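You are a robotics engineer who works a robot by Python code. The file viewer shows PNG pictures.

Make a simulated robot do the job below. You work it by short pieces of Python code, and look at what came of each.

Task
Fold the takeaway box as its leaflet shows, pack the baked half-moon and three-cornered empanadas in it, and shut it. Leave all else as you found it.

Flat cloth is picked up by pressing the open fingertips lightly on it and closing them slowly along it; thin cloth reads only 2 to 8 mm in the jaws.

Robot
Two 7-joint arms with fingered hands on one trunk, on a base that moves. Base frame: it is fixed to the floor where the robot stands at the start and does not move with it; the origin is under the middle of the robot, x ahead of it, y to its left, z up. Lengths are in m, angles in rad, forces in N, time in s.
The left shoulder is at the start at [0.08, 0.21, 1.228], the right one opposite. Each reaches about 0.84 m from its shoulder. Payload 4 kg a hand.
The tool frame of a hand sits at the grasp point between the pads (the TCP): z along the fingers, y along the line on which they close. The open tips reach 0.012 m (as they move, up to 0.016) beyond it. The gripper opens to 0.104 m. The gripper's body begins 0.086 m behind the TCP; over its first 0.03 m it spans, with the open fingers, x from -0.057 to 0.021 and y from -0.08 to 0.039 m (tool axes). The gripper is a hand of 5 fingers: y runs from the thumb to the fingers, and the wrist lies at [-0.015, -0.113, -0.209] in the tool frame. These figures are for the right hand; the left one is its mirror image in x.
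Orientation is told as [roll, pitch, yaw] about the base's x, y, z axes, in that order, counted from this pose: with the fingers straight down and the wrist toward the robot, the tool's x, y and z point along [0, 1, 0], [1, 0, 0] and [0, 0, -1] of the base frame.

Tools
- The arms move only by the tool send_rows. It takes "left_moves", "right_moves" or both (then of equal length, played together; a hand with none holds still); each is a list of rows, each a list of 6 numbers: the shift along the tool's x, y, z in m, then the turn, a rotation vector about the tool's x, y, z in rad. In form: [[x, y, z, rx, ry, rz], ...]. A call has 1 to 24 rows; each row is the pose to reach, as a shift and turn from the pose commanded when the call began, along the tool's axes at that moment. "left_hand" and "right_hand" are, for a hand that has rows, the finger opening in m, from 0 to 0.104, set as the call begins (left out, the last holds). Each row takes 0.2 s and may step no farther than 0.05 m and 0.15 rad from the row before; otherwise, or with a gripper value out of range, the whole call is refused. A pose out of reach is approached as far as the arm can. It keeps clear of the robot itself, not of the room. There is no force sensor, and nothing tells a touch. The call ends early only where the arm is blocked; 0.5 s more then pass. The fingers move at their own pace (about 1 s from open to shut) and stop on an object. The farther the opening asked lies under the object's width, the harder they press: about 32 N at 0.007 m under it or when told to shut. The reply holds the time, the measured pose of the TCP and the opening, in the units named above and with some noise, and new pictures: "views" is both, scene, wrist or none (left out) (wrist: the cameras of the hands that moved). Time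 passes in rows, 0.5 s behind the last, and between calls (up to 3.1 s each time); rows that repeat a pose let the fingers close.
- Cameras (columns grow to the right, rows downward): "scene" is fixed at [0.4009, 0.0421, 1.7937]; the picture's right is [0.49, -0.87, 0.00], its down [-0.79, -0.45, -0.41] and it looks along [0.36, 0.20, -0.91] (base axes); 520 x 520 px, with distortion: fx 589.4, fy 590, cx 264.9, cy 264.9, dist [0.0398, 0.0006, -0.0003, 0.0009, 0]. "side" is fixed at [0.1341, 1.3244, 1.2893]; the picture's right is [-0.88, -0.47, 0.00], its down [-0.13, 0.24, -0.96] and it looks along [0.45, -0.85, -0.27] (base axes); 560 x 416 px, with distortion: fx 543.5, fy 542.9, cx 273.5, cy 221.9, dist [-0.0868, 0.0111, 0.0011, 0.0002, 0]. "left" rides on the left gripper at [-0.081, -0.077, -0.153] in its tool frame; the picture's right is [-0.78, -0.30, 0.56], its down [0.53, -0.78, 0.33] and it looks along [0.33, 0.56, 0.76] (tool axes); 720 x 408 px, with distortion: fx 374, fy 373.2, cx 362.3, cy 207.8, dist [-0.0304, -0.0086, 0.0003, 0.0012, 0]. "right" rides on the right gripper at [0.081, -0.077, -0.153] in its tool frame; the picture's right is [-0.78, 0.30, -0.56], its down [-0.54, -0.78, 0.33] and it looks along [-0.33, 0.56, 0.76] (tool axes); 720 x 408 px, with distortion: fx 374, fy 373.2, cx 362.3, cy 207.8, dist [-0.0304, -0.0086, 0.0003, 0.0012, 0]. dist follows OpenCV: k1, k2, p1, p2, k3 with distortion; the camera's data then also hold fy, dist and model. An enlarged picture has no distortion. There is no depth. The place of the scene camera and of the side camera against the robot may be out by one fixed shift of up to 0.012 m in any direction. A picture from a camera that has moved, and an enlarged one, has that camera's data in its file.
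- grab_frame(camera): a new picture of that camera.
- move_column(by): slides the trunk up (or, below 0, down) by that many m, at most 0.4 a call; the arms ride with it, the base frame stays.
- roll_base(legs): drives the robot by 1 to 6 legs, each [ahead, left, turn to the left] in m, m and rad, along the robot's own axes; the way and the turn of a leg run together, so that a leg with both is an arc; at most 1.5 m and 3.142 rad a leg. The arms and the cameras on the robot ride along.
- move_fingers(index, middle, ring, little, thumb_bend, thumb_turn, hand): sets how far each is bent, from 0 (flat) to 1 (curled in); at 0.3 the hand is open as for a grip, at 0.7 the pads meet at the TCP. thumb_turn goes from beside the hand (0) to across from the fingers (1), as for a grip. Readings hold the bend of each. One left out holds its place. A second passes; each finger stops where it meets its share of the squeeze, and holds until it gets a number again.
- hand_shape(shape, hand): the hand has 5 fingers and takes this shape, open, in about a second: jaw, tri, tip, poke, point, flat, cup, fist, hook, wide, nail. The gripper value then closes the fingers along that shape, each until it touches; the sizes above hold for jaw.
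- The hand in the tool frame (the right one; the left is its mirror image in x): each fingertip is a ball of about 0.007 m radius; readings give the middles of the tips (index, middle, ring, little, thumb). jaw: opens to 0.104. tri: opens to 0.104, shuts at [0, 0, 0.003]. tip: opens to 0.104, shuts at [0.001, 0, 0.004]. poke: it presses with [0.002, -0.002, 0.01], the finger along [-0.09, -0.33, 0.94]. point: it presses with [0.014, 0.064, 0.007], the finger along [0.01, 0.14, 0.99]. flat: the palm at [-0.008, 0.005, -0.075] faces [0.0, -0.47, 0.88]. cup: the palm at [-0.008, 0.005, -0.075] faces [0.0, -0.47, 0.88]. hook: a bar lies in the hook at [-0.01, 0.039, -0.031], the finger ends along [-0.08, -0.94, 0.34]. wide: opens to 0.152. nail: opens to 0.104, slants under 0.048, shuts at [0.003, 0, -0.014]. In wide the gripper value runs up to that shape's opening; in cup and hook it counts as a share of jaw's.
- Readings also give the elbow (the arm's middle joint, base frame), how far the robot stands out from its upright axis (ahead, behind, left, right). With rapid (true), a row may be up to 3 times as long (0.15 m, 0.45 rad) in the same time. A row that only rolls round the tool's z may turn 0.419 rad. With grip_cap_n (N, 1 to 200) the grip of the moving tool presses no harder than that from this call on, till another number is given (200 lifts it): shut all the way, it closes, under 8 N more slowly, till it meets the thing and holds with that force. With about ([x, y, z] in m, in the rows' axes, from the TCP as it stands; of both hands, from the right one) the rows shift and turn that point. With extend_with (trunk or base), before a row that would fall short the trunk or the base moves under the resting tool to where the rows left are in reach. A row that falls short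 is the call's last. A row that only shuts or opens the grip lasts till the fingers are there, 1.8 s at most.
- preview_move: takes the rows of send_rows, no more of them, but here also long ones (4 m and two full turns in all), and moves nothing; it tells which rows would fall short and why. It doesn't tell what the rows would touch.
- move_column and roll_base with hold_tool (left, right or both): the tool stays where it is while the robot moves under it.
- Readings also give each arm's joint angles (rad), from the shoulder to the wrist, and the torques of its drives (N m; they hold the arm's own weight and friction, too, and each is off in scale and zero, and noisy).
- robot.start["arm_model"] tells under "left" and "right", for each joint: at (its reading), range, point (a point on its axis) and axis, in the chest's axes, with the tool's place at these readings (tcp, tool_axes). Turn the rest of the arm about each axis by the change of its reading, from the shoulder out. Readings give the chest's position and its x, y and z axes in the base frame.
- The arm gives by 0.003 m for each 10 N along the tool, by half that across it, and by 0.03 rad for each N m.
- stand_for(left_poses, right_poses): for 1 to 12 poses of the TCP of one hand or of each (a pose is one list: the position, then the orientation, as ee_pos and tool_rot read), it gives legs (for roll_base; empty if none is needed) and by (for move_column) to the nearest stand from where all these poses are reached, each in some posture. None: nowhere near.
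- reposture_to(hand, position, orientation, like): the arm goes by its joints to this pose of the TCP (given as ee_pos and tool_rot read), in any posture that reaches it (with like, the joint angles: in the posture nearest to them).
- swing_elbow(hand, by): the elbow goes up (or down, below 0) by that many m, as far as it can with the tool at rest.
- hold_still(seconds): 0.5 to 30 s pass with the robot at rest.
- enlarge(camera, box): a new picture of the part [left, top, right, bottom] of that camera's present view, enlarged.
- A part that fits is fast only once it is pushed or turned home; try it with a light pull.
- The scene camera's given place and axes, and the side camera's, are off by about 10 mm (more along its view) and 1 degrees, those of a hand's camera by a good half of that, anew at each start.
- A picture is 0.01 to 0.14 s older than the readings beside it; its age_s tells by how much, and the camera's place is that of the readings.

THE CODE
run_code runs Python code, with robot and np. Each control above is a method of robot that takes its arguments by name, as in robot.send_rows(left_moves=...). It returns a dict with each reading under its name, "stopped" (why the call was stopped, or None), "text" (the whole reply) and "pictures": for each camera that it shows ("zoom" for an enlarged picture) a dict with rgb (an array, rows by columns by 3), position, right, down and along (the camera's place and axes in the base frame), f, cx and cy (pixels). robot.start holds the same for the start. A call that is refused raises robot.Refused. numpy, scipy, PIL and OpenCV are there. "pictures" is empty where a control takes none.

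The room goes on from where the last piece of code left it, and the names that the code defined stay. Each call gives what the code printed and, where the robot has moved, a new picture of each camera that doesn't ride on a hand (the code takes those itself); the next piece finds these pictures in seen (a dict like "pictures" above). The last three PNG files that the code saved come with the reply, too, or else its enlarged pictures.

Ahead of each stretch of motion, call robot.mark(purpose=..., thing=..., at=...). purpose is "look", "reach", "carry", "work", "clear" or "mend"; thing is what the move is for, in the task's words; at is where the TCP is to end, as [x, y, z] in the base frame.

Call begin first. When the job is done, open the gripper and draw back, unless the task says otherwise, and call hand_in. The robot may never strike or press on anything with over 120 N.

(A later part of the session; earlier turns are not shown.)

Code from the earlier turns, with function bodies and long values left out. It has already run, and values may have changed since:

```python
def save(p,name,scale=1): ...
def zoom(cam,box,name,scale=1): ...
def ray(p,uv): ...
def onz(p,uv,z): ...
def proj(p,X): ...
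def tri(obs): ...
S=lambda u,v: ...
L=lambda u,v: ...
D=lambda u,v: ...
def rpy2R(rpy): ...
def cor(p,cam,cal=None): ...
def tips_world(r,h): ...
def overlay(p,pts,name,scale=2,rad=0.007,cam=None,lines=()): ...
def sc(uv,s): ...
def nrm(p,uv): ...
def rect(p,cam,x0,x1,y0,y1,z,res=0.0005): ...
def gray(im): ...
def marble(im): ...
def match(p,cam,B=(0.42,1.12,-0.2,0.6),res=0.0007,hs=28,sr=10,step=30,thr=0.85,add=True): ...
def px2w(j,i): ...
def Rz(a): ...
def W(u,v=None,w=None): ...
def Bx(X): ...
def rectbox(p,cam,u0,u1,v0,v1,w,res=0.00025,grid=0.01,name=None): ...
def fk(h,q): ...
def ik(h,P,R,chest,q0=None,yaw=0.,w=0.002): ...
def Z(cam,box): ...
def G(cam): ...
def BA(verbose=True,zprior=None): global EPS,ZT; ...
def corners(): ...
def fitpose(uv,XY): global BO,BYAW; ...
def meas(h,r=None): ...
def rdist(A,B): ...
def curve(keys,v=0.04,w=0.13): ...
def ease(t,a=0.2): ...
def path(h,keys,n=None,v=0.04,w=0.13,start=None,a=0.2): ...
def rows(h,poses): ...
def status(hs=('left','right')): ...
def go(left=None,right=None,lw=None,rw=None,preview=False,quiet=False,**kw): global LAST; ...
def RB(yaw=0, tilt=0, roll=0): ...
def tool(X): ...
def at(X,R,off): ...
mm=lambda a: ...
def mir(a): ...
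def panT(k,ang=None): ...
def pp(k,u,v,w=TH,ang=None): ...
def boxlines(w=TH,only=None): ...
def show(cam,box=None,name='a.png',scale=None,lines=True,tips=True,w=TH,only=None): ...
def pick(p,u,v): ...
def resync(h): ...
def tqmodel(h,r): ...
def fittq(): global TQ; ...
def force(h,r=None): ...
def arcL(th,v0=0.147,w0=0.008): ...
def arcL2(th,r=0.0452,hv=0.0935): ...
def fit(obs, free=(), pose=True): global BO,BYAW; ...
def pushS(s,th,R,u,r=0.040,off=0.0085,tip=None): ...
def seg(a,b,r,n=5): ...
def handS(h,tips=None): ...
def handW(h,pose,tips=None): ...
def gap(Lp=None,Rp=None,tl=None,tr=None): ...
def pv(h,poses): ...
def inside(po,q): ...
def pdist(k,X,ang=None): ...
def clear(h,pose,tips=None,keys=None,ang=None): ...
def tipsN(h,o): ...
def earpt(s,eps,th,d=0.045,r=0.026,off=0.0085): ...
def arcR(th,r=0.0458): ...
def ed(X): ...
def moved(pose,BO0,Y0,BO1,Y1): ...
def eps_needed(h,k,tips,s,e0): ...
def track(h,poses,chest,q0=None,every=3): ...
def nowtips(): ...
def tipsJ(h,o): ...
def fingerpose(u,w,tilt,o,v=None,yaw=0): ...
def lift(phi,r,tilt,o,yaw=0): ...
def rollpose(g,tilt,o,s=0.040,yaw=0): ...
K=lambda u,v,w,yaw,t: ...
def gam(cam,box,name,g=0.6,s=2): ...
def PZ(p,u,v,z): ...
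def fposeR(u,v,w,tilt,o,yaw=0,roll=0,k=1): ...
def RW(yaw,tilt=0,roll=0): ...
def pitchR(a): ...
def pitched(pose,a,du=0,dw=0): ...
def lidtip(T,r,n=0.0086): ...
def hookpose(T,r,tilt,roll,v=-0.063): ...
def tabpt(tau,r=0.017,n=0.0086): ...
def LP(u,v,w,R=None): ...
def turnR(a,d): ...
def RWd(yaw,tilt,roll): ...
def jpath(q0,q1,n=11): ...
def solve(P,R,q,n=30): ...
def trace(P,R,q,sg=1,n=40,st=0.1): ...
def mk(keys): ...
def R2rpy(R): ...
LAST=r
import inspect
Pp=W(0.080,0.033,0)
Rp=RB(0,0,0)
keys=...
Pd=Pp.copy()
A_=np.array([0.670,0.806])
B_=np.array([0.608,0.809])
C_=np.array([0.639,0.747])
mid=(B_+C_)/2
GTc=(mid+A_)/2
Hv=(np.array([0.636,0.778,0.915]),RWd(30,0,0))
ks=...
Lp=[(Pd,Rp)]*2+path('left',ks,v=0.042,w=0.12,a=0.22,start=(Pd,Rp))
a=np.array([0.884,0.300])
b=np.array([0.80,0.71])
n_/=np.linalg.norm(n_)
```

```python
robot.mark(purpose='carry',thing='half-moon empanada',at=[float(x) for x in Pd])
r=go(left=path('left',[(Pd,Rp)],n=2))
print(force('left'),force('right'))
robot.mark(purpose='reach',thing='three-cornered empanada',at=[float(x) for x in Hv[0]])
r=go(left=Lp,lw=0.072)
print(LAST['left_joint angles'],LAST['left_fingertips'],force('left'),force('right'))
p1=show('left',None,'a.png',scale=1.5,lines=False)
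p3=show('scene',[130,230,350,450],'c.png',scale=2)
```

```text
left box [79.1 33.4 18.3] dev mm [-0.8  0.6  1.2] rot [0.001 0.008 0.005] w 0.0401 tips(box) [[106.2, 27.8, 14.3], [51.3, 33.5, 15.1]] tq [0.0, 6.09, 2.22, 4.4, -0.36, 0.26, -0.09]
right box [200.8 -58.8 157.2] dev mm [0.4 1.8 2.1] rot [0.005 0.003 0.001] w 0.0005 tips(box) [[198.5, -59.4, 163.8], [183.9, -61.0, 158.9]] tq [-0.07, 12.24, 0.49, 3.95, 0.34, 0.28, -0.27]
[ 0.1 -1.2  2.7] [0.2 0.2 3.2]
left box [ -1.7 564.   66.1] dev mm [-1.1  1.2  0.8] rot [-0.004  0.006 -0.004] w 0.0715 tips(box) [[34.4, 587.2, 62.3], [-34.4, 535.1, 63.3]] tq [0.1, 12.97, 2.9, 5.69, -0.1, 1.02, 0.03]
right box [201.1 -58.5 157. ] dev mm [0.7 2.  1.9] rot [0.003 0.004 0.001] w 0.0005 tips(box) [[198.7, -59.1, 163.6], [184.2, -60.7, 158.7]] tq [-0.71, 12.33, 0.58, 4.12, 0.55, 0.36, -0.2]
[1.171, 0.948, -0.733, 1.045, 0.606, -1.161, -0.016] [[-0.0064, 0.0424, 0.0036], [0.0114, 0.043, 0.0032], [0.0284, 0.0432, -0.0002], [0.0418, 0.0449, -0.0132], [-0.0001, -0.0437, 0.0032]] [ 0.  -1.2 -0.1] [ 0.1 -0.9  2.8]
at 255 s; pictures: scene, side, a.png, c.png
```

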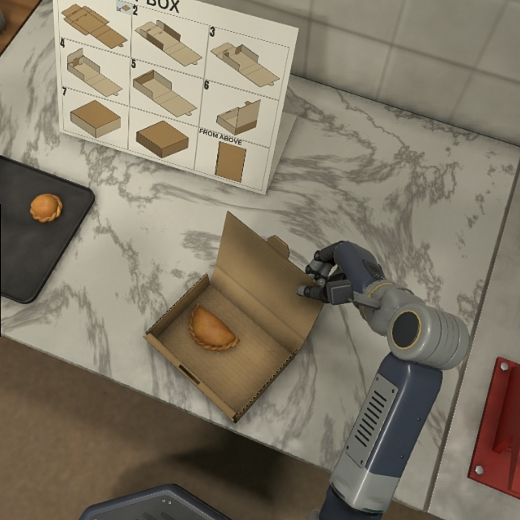

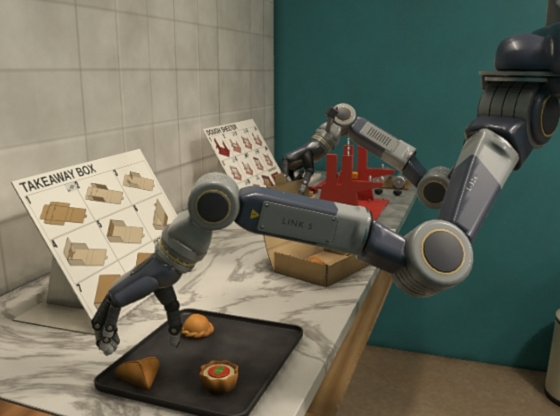

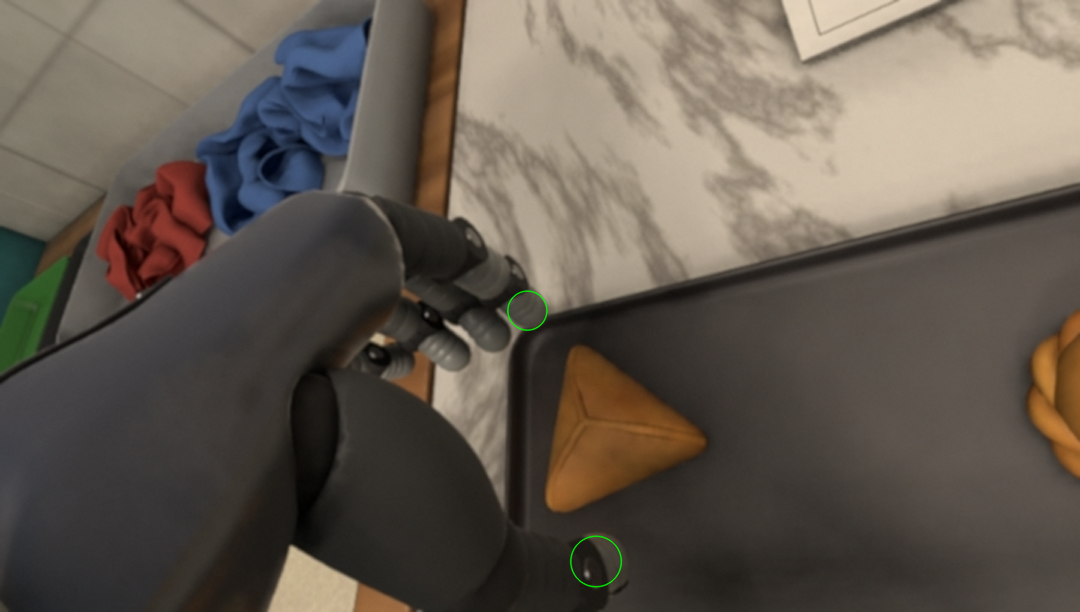

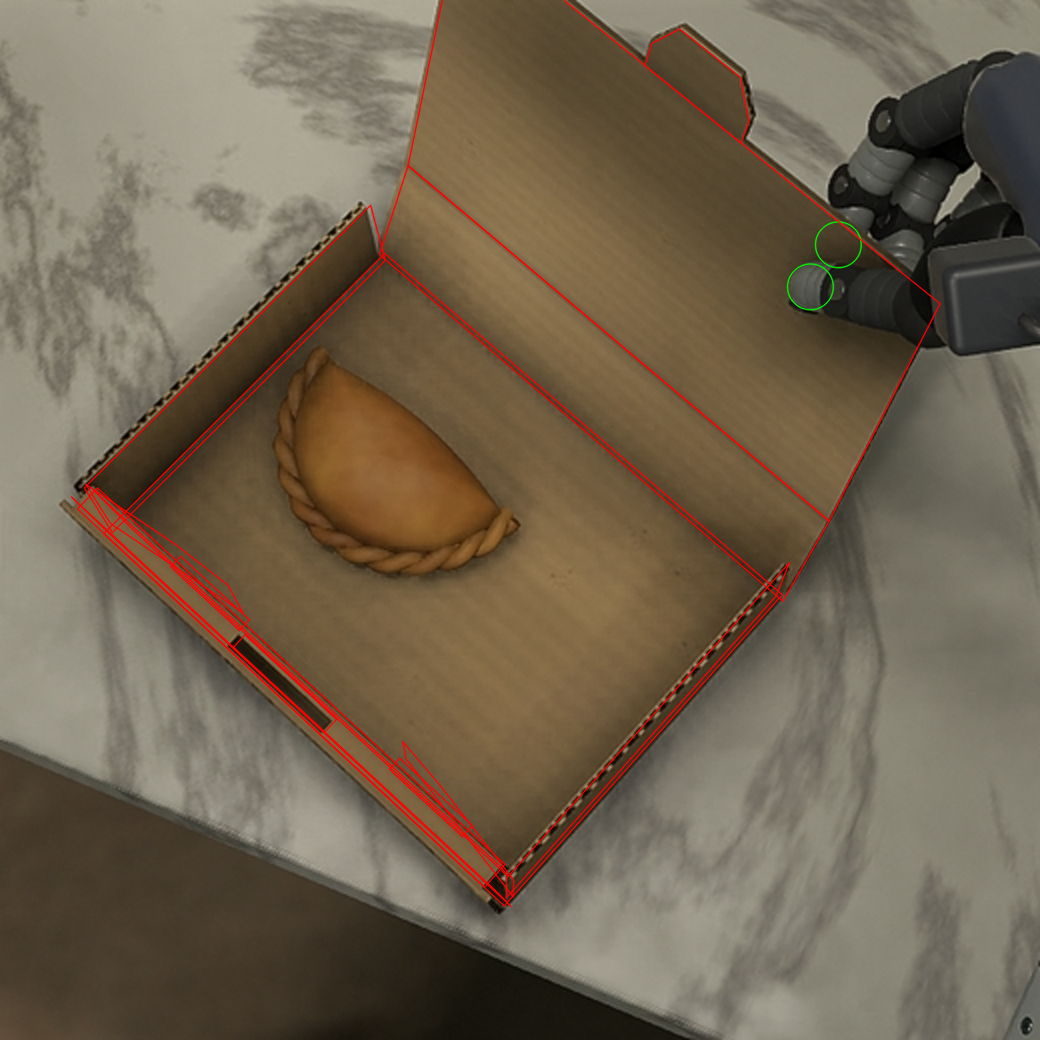

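```python
pL=gam('left',[310,190,510,360],'a.png',g=0.7,s=1.5)
pS=gam('side',[100,345,180,404],'b.png',g=0.8,s=2)
for uv in [(320,350),(519,524),(400,576),(275,450)]:
    print(Bx(PZ(p3,*uv,0.857))*1e3)
```

```text
[98.9173 85.7622  7.3496]
[ 99.1052 -11.5703   7.3496]
[57.7274  6.6147  7.3496]
[61.362  71.2506  7.3496]
at 255 s; pictures: a.png, b.png
```

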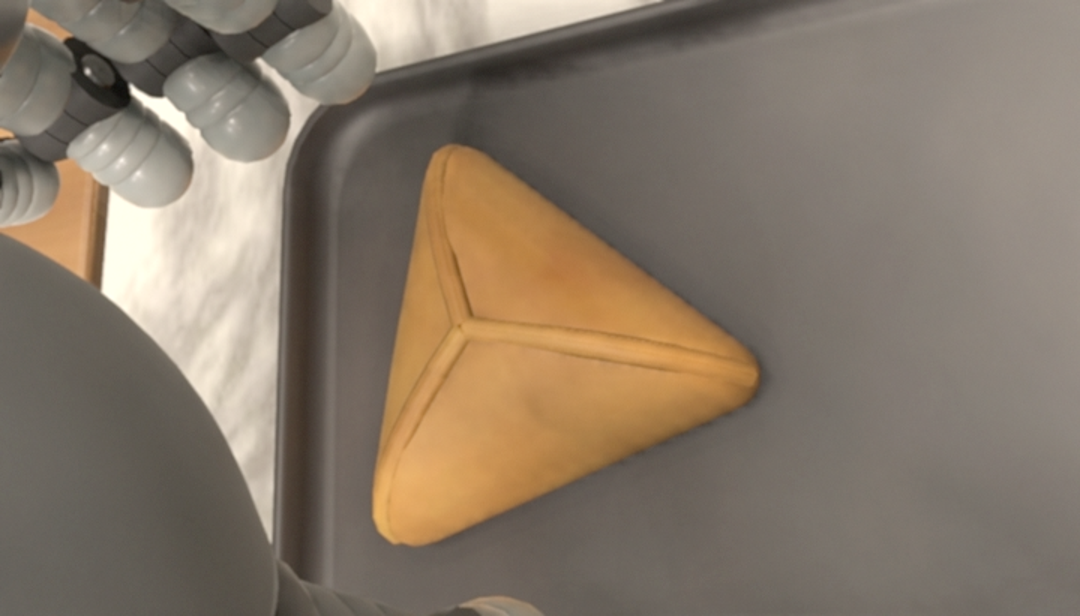

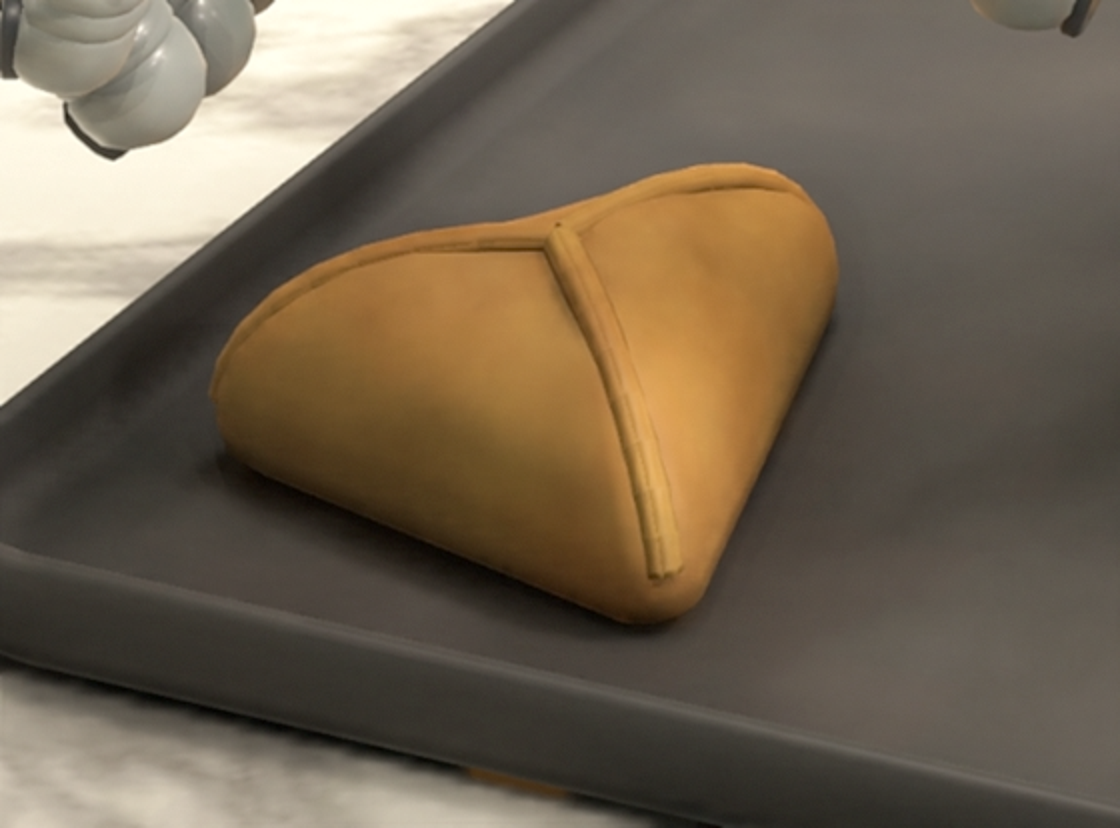

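```python
print('apex',tri([pick(pL,460,326),pick(pS,556,236)]))
print('B seam end',tri([pick(pL,386,538),pick(pS,663,574)]))
print('A seam end',tri([pick(pL,451,147),pick(pS,214,398)]))
for z in (0.857,0.860):
    print(z,'A',PZ(pL,453,144,z),'B',PZ(pL,392,544,z),'C',PZ(pL,760,378,z))
    print('  BC',PZ(pL,440,540,z),PZ(pL,590,473,z),PZ(pL,740,408,z),' AC',PZ(pL,490,157,z),PZ(pL,740,343,z))
print('rim far top',PZ(pL,400,70,0.863),PZ(pL,640,5,0.863),'floor edge',PZ(pL,400,105,0.854),PZ(pL,700,35,0.854))
print('rim left top',PZ(pL,283,200,0.863),PZ(pL,276,520,0.863),'floor edge',PZ(pL,335,200,0.854),PZ(pL,328,520,0.854))
print('side: base AB',PZ(pS,240,466,0.854),PZ(pS,620,622,0.854),' BC',PZ(pS,705,592,0.855),PZ(pS,830,320,0.855))
```

```text
apex (array([0.6407, 0.7857, 0.8807]), [0.0001561628400049344, 0.00015616284000489678])
B seam end (array([0.6078, 0.8077, 0.8615]), [4.373326552984198e-05, 4.3733265530017885e-05])
A seam end (array([0.6759, 0.8033, 0.8607]), [0.0006140399312585965, 0.0006140399312587026])
0.857 A [0.6782 0.8057 0.857 ] B [0.6069 0.8093 0.857 ] C [0.6383 0.7463 0.857 ]
  BC [0.6086 0.7999 0.857 ] [0.6219 0.7733 0.857 ] [0.6337 0.7492 0.857 ]  AC [0.6753 0.7975 0.857 ] [0.6435 0.7496 0.857 ]
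0.86 A [0.6772 0.8038 0.86  ] B [0.607  0.8074 0.86  ] C [0.638  0.7453 0.86  ]
  BC [0.6087 0.798  0.86  ] [0.6218 0.7719 0.86  ] [0.6334 0.7481 0.86  ]  AC [0.6744 0.7957 0.86  ] [0.643  0.7485 0.86  ]
rim far top [0.6915 0.8155 0.863 ] [0.6995 0.7672 0.863 ] floor edge [0.6877 0.8208 0.854 ] [0.6965 0.7598 0.854 ]
rim left top [0.6666 0.8394 0.863 ] [0.6082 0.8304 0.863 ] floor edge [0.6688 0.8336 0.854 ] [0.6092 0.8256 0.854 ]
side: base AB [0.6711 0.8043 0.854 ] [0.6143 0.8078 0.854 ]  BC [0.6091 0.8005 0.855 ] [0.6331 0.7518 0.855 ]
at 255 s; pictures: none, as the robot has not moved
```

```python
RT=RWd(81.5,0,0); GT=np.array([0.6436,0.7748,0.8637])
ks=[(np.array([0.641,0.776,0.905]),RWd(62,0,0)),(np.r_[GT[:2],0.889],RT),(GT,RT)]
Lp=path('left',ks,v=0.012,w=0.14,a=0.2); print(len(Lp))
for P,R in Lp: print(np.round(P,4),round(np.degrees(R2rpy(R))[2],1))
r=go(left=Lp,preview=True)
```

```text
13
[0.6362 0.7779 0.915 ] 31.3
[0.6369 0.7777 0.9146] 35.2
[0.6378 0.7773 0.9134] 41.3
[0.6389 0.7769 0.9112] 47.9
[0.6399 0.7765 0.9085] 54.5
[0.6408 0.7761 0.9055] 60.9
[0.6419 0.7756 0.9018] 68.5
[0.643  0.7751 0.8964] 76.9
[0.6436 0.7748 0.8899] 81.4
[0.6436 0.7748 0.8819] 81.5
[0.6436 0.7748 0.8725] 81.5
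[0.6436 0.7748 0.866 ] 81.5
[0.6436 0.7748 0.8637] 81.5
13 rows: every row is in reach
left fingertips at the last pose, as now bent (base frame): [[0.656, 0.818, 0.861], [0.639, 0.82, 0.861], [0.622, 0.823, 0.865], [0.609, 0.827, 0.878], [0.637, 0.733, 0.861]]
at 255 s; pictures: scene, side
```

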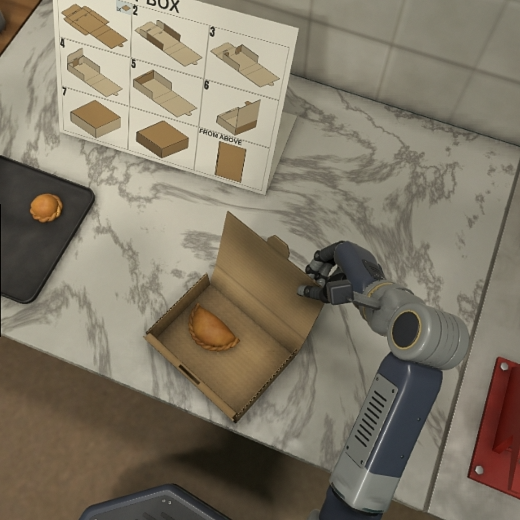

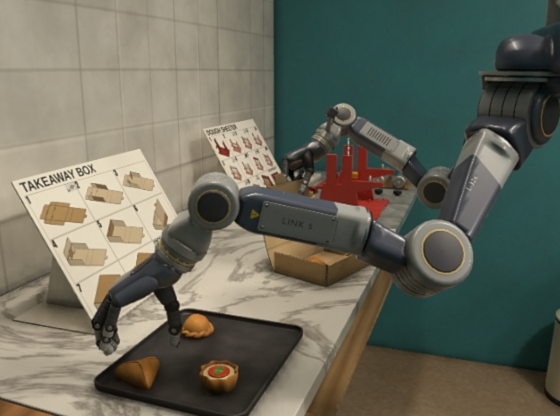

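```python
GT=np.array([0.6438,0.7750,0.8637])
ks=[(np.array([0.641,0.776,0.905]),RWd(62,0,0)),(np.r_[GT[:2],0.889],RT),(GT,RT)]
Lp=path('left',ks,v=0.012,w=0.14,a=0.2)
robot.mark(purpose='reach',thing='three-cornered empanada',at=[float(x) for x in GT])
r=go(left=Lp,lw=0.0685)
print(LAST['left_joint angles'],LAST['left_fingertips'],force('left')); print(np.round(tips_world(LAST,'left'),4))
pL=gam('left',[270,170,510,390],'a.png',g=0.7,s=1.5)
pS=gam('side',[90,320,200,404],'b.png',g=0.7,s=2)
```

```text
left box [  7.  563.2  16.8] dev mm [-0.6  1.7  2.8] rot [ 0.001  0.003 -0.002] w 0.068 tips(box) [[10.7, 605.2, 12.6], [8.9, 521.2, 14.5]] tq [-0.36, 12.61, 1.47, 4.12, -0.74, 0.41, 0.03]
right box [200.6 -58.4 157.1] dev mm [0.3 2.2 2. ] rot [0.003 0.002 0.001] w 0.0005 tips(box) [[198.2, -58.0, 163.5], [183.7, -60.6, 158.8]] tq [-0.26, 12.14, 0.57, 4.34, 0.38, 0.36, -0.24]
[0.906, 0.935, -0.731, 0.864, -0.002, -1.325, 1.1] [[-0.0059, 0.0417, 0.0043], [0.0111, 0.0417, 0.0032], [0.0268, 0.042, 0.0005], [0.0423, 0.0407, -0.0119], [0.0002, -0.0421, 0.0023]] [-0.7 -1.6  2.6]
[[0.6553 0.817  0.8622]
 [0.6385 0.8196 0.8634]
 [0.623  0.8223 0.8661]
 [0.6075 0.8233 0.8786]
 [0.6367 0.7351 0.8642]]
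at 258 s; pictures: scene, side, a.png, b.png
```

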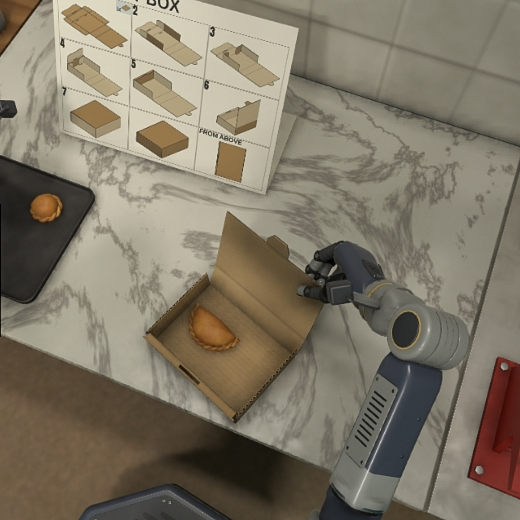

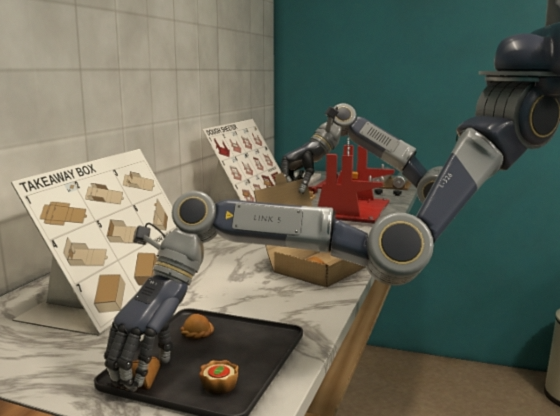

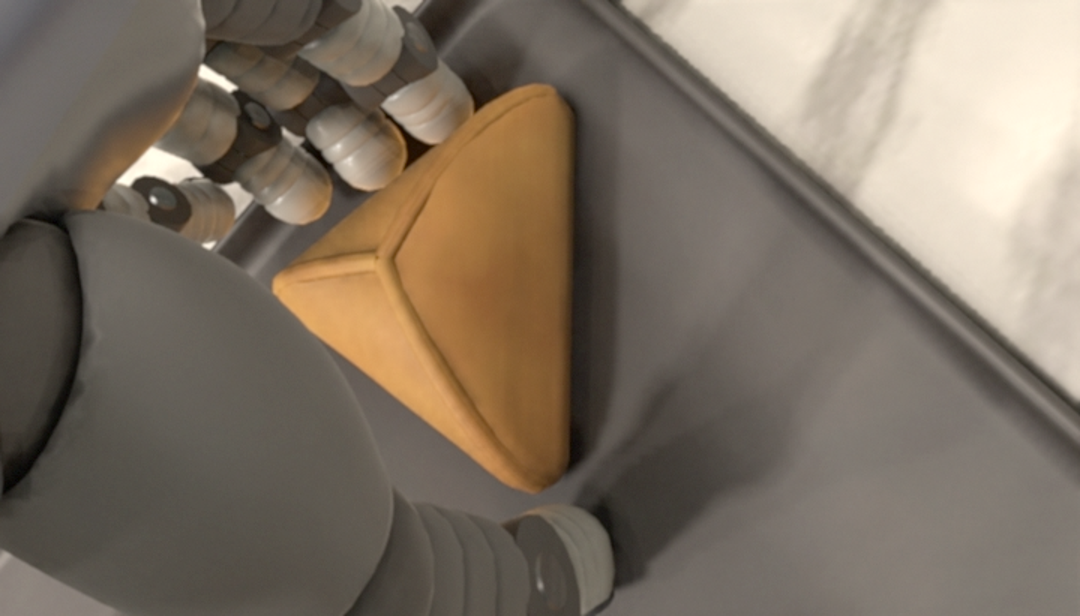

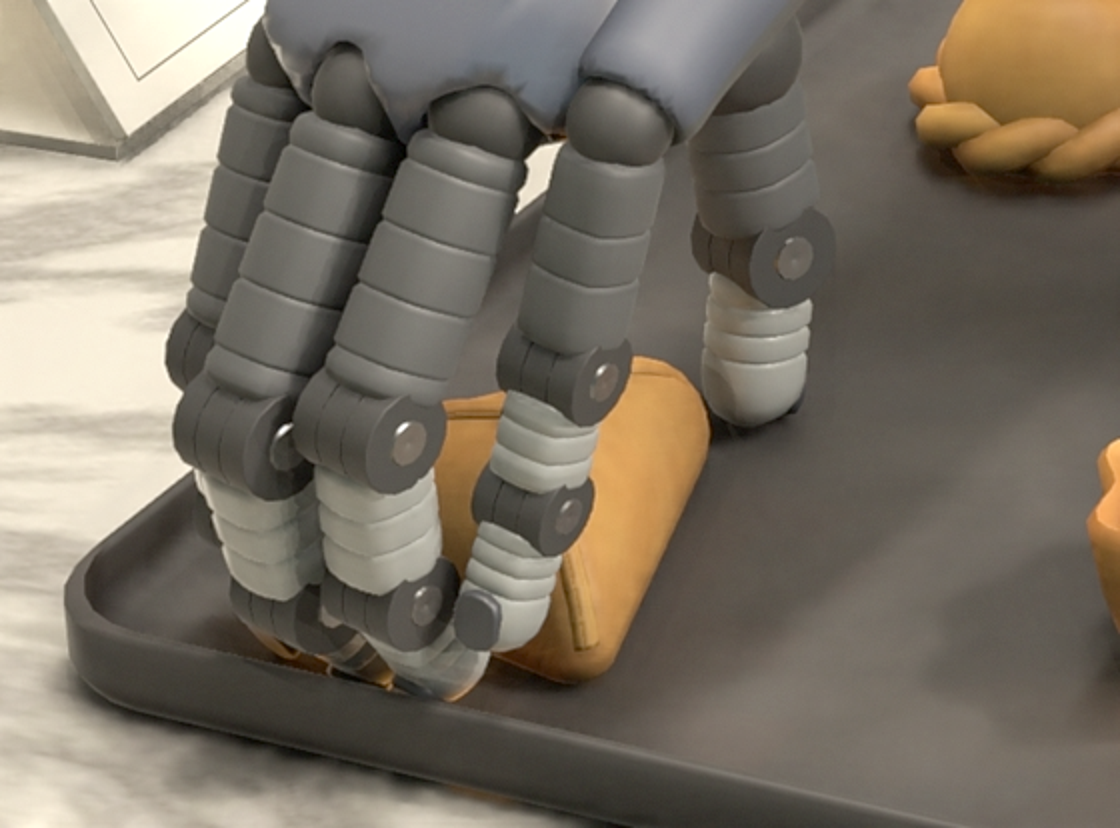

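```python
robot.mark(purpose='reach',thing='three-cornered empanada',at=[float(x) for x in GT])
r=go(left=[(GT+[0,0,0.0006],RT)],lw=0.0,grip_cap_n=7)
print(LAST['left_fingertips'],force('left'),nowtips()['left'].round(4).tolist())
pL=gam('left',[270,170,510,390],'a.png',g=0.7,s=1.5)
pS=gam('side',[90,320,200,404],'b.png',g=0.7,s=2)
```

```text
left box [  7.3 563.7  16.7] dev mm [-0.2  2.1  2.1] rot [ 0.003  0.004 -0.002] w 0.0572 tips(box) [[11.4, 600.1, 12.7], [9.4, 524.7, 14.1]] tq [-0.11, 11.88, 1.55, 4.82, -0.62, 0.22, -0.04]
right box [200.8 -58.4 157. ] dev mm [0.5 2.2 1.9] rot [0.003 0.004 0.001] w 0.0005 tips(box) [[198.4, -59.0, 164.0], [183.9, -60.5, 158.7]] tq [-0.15, 12.23, 0.42, 4.29, 0.4, 0.29, -0.22]
[[-0.006, 0.0361, 0.0041], [0.0111, 0.0327, 0.0041], [0.0264, 0.0306, 0.0002], [0.0428, 0.0384, -0.011], [-0.0001, -0.0391, 0.0026]] [ 0.4 -0.4  1.6] [[-0.0058, 0.0373, 0.0033], [0.0111, 0.0347, 0.0033], [0.0269, 0.0324, -0.0007], [0.0421, 0.0392, -0.0117], [0.0003, -0.0375, 0.0023]]
at 259 s; pictures: scene, side, a.png, b.png
```

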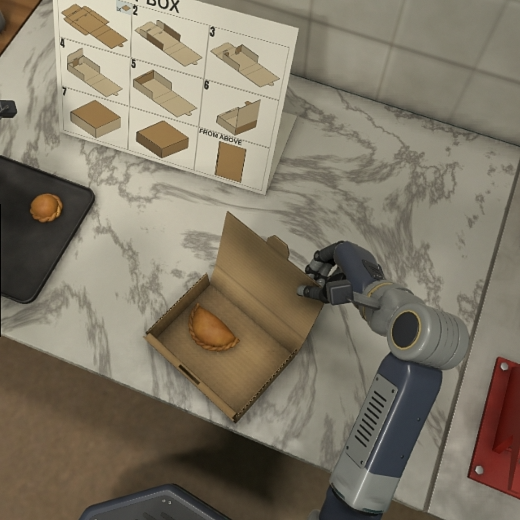

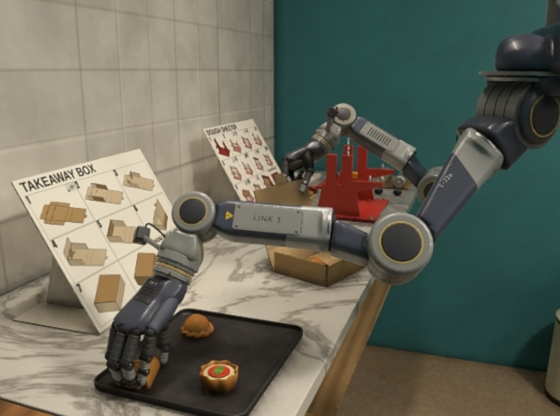

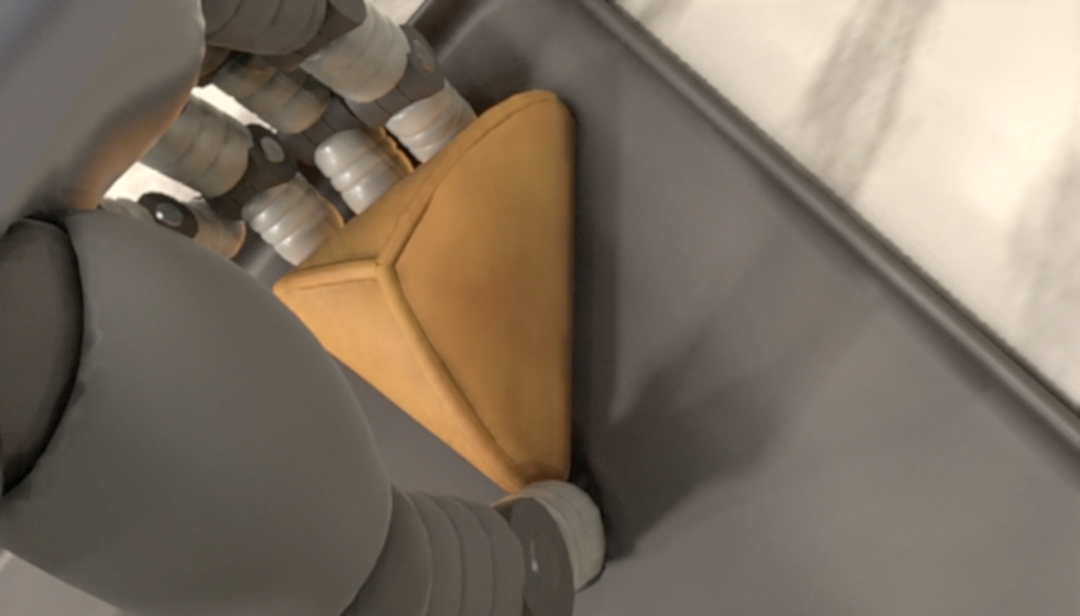

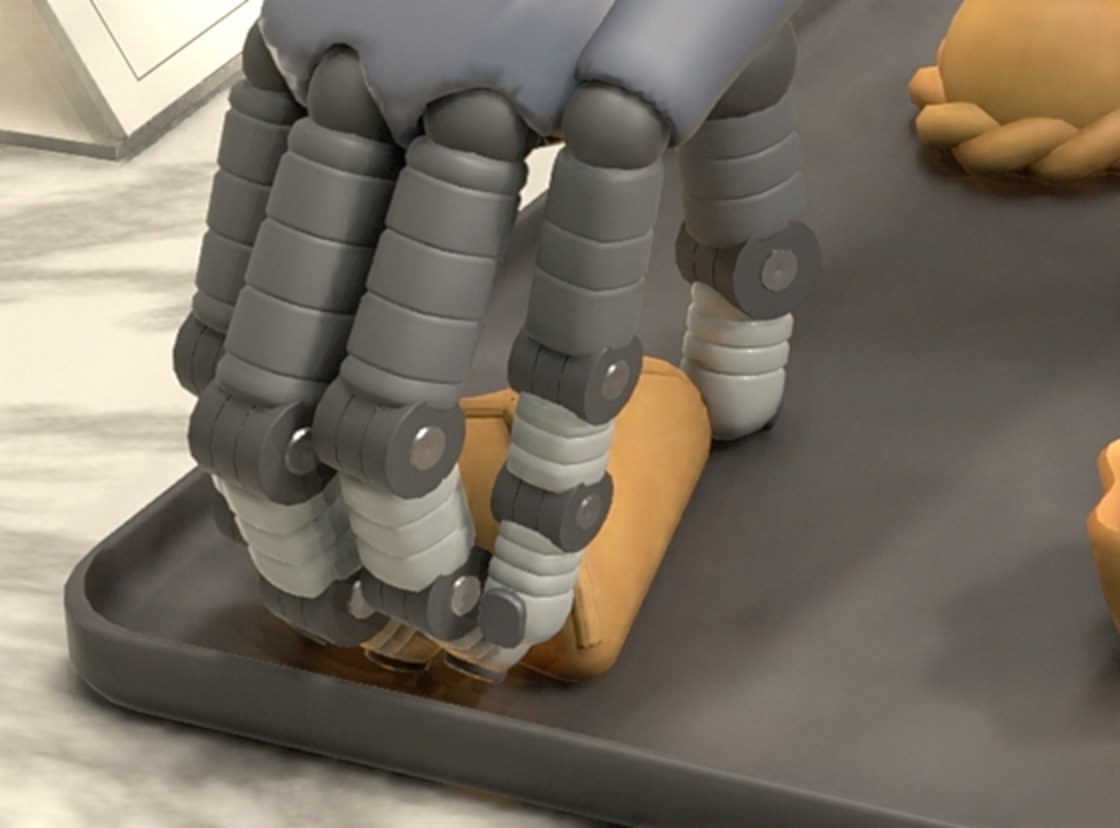

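```python
Pl_=W(0.072,-0.054,0); Pl_[2]=0.8665
robot.mark(purpose='carry',thing='three-cornered empanada',at=[float(x) for x in Pl_])
r=go(left=path('left',[(GT+[0,0,0.012],RT),(GT+[0,-0.002,0.024],RT)],n=5,a=0.4))
print(LAST['left_fingertips'],force('left'))
pL=gam('left',[270,170,510,390],'a.png',g=0.7,s=1.5)
pS=gam('side',[90,310,200,394],'b.png',g=0.7,s=2)
```

```text
left box [  9.1 561.1  38.9] dev mm [1.1 1.2 0.9] rot [-0.001  0.006 -0.001] w 0.0548 tips(box) [[12.5, 595.6, 35.3], [10.7, 525.0, 36.1]] tq [0.21, 14.28, 2.44, 5.69, -1.07, 0.39, -0.04]
right box [201.  -58.3 157. ] dev mm [0.7 2.2 1.9] rot [0.003 0.004 0.001] w 0.0005 tips(box) [[198.6, -59.0, 164.0], [184.1, -60.5, 158.7]] tq [-0.36, 12.38, 0.47, 4.48, 0.43, 0.34, -0.18]
[[-0.0052, 0.0343, 0.0035], [0.0117, 0.0331, 0.0045], [0.0278, 0.0315, 0.0015], [0.0435, 0.0427, -0.0135], [0.0003, -0.0361, 0.0029]] [ 0.9 -0.7 -2.4]
at 260 s; pictures: scene, side, a.png, b.png
```

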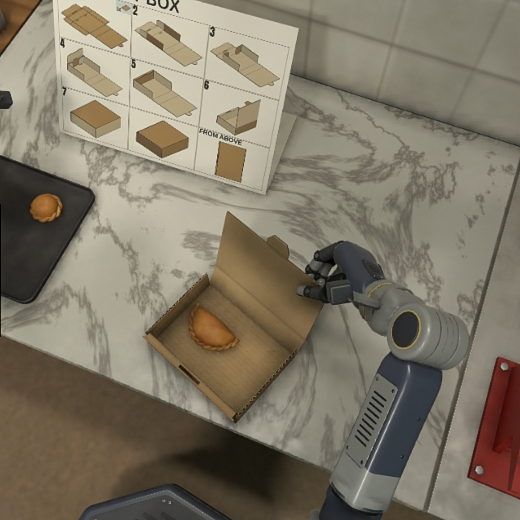

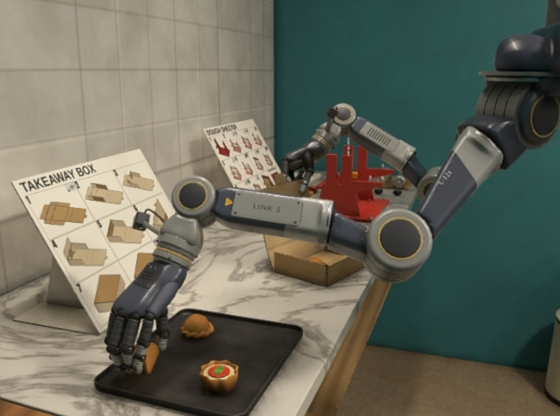

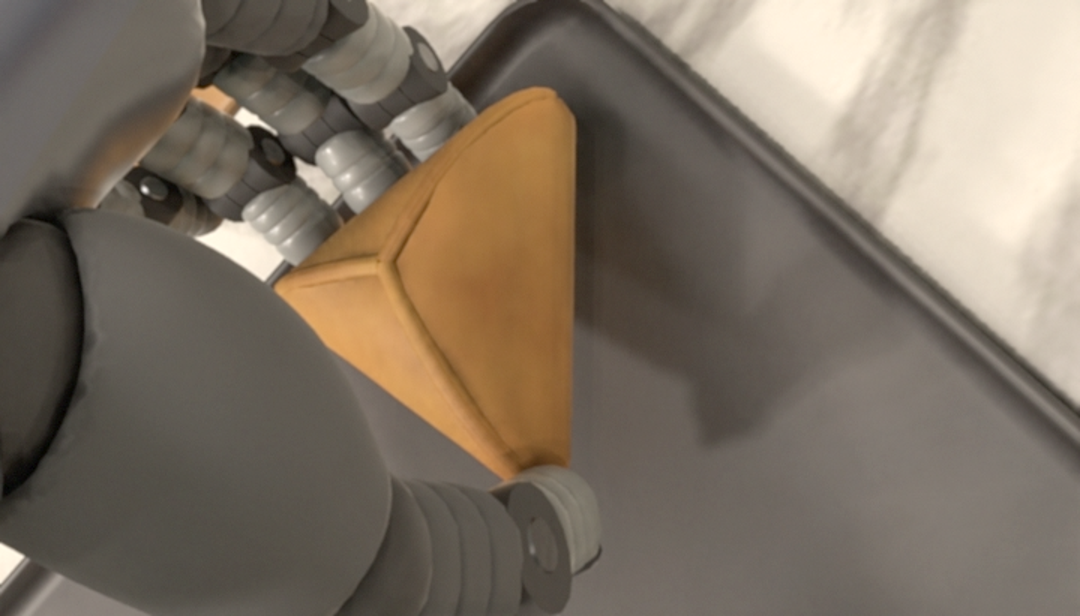

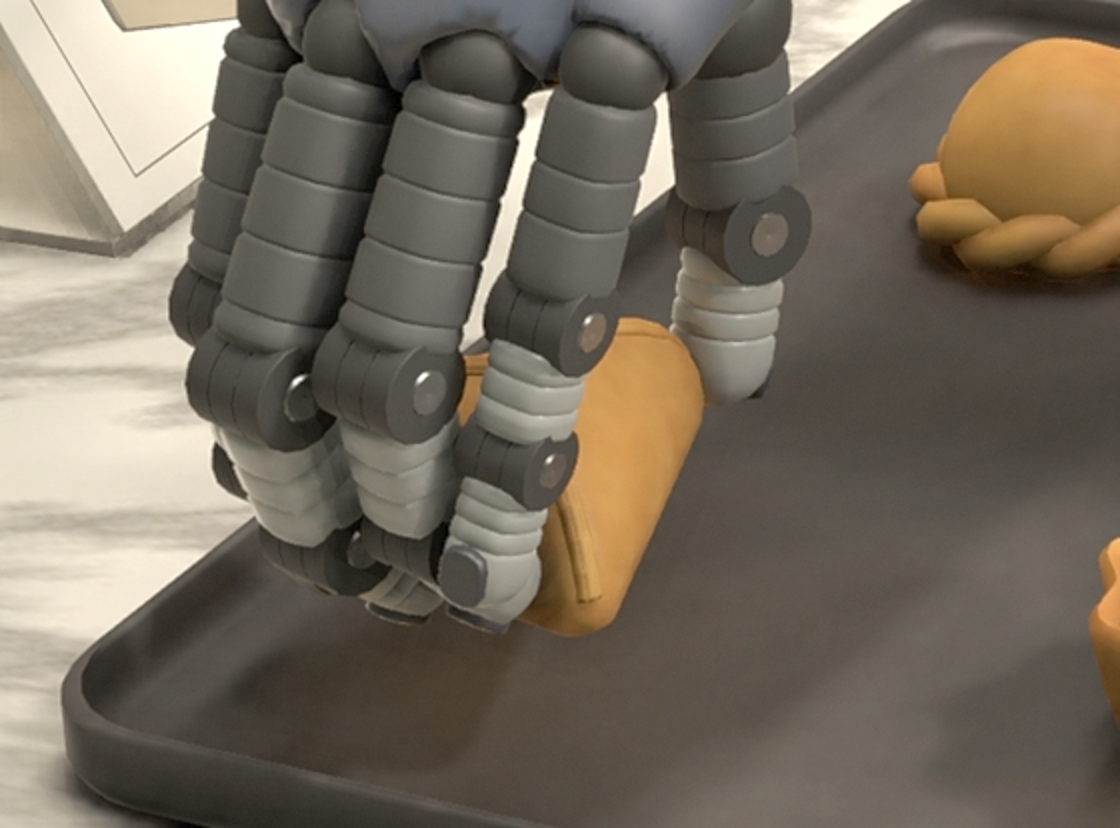

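```python
Pl_=W(0.071,-0.060,0); Pl_[2]=0.8655
ks=[(np.array([0.642,0.745,0.918]),RWd(76,0,0)),(np.array([0.628,0.60,0.938]),RWd(53,0,0)),(np.array([0.605,0.36,0.944]),RWd(12,0,0)),(np.array([0.590,0.22,0.940]),RB(4,0,0)),(np.r_[Pl_[:2]+[0.001,0.008],0.925],Rp),(np.r_[Pl_[:2],0.895],Rp),(Pl_,Rp)]
Lp=path('left',ks,n=24,v=0.036,w=0.12,a=0.2); print(len(Lp))
tl=np.array(LAST['left_fingertips'])
for p in Lp: print(np.round(p[0],3),np.round(Bx(p[0])*1e3),round(np.degrees(R2rpy(p[1]))[2]),{k:v for k,v in clear('left',p,tl).items() if v<15})
print(gap(Lp))
r=go(left=Lp,preview=True)
```

```text
24
[0.644 0.771 0.891] [  9. 557.  41.] 81 {}
[0.643 0.764 0.901] [ 10. 550.  52.] 80 {}
[0.642 0.751 0.915] [ 11. 538.  65.] 77 {}
[0.641 0.729 0.923] [ 14. 516.  73.] 73 {}
[0.638 0.698 0.929] [ 18. 485.  79.] 68 {}
[0.634 0.661 0.934] [ 21. 448.  84.] 62 {}
[0.63  0.623 0.937] [ 25. 410.  87.] 57 {}
[0.627 0.587 0.939] [ 29. 374.  89.] 51 {}
[0.623 0.551 0.94 ] [ 33. 338.  90.] 45 {}
[0.62  0.515 0.941] [ 37. 302.  92.] 38 {}
[0.617 0.479 0.942] [ 40. 266.  93.] 32 {}
[0.613 0.443 0.943] [ 44. 230.  94.] 26 {}
[0.61  0.407 0.944] [ 48. 195.  94.] 19 {}
[0.606 0.371 0.944] [ 52. 159.  94.] 14 {}
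[0.603 0.335 0.944] [ 55. 123.  94.] 8 {}
[0.599 0.299 0.943] [59. 87. 94.] 3 {}
[0.595 0.263 0.942] [62. 51. 92.] -3 {}
[0.591 0.228 0.94 ] [66. 15. 91.] -7 {}
[0.586 0.189 0.936] [ 69. -24.  86.] -10 {}
[0.582 0.161 0.925] [ 70. -52.  75.] -12 {}
[0.581 0.153 0.899] [ 71. -60.  50.] -12 {}
[0.581 0.153 0.881] [ 71. -60.  31.] -12 {}
[0.581 0.153 0.869] [ 71. -60.  20.] -12 {'base': 5.2, 'eR': 13.4}
[0.581 0.153 0.866] [ 71. -60.  16.] -12 {'base': 1.3, 'eR': 13.4}
[488. 484. 476. 460. 436. 396. 358. 324. 293. 265. 241. 221. 203. 181. 163. 150. 124.  95.  73.  70.  75.  83.  89.  91.]
24 rows: every row is in reach
left fingertips at the last pose, as now bent (base frame): [[0.613, 0.142, 0.862], [0.616, 0.159, 0.862], [0.616, 0.176, 0.865], [0.631, 0.188, 0.879], [0.545, 0.162, 0.863]]
at 260 s; pictures: scene, side
```

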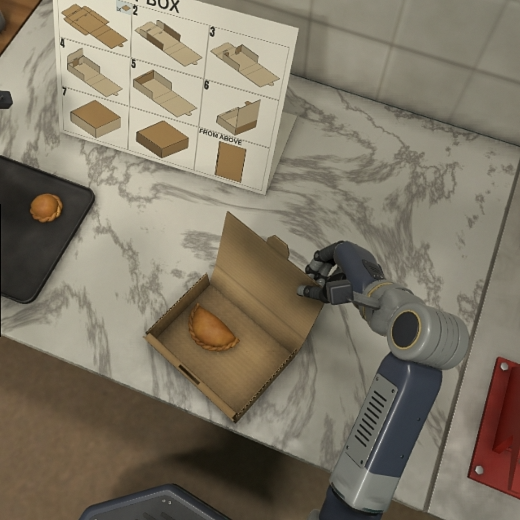

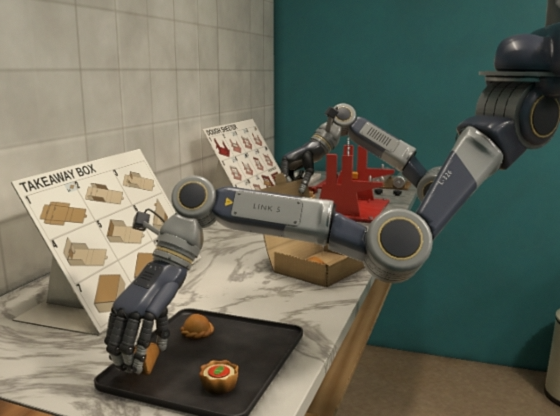

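```python
robot.mark(purpose='carry',thing='three-cornered empanada',at=[float(x) for x in Pl_])
r=go(left=Lp)
print(LAST['left_joint angles'],LAST['left_fingertips'],force('left'),force('right'))
p1=show('left',None,'a.png',scale=1.5)
p2=show('right',None,'b.png',scale=1.5)
p3=show('scene',[130,230,350,450],'c.png',scale=2)
```

```text
left box [ 70.3 -57.7  15.9] dev mm [-0.3  2.4  0.1] rot [ 0.     0.006 -0.001] w 0.0543 tips(box) [[104.4, -63.9, 11.3], [34.1, -57.3, 13.3]] tq [0.01, 7.43, 2.99, 5.64, -1.0, 0.77, -0.04]
right box [201.2 -59.5 156.6] dev mm [0.6 1.  1.5] rot [0.005 0.005 0.001] w 0.0005 tips(box) [[198.9, -59.6, 162.8], [183.5, -60.9, 158.2]] tq [0.19, 12.24, 0.63, 4.12, 0.33, 0.24, -0.24]
[0.318, 0.595, -1.26, 1.705, 0.113, -1.422, 0.831] [[-0.0062, 0.0342, 0.0045], [0.0108, 0.0333, 0.003], [0.0279, 0.0308, 0.0001], [0.0435, 0.0427, -0.0135], [0.0003, -0.0361, 0.0029]] [-1.3 -0.3 -1.3] [0.6 0.8 2.7]
at 265 s; pictures: scene, side, a.png, b.png, c.png
```

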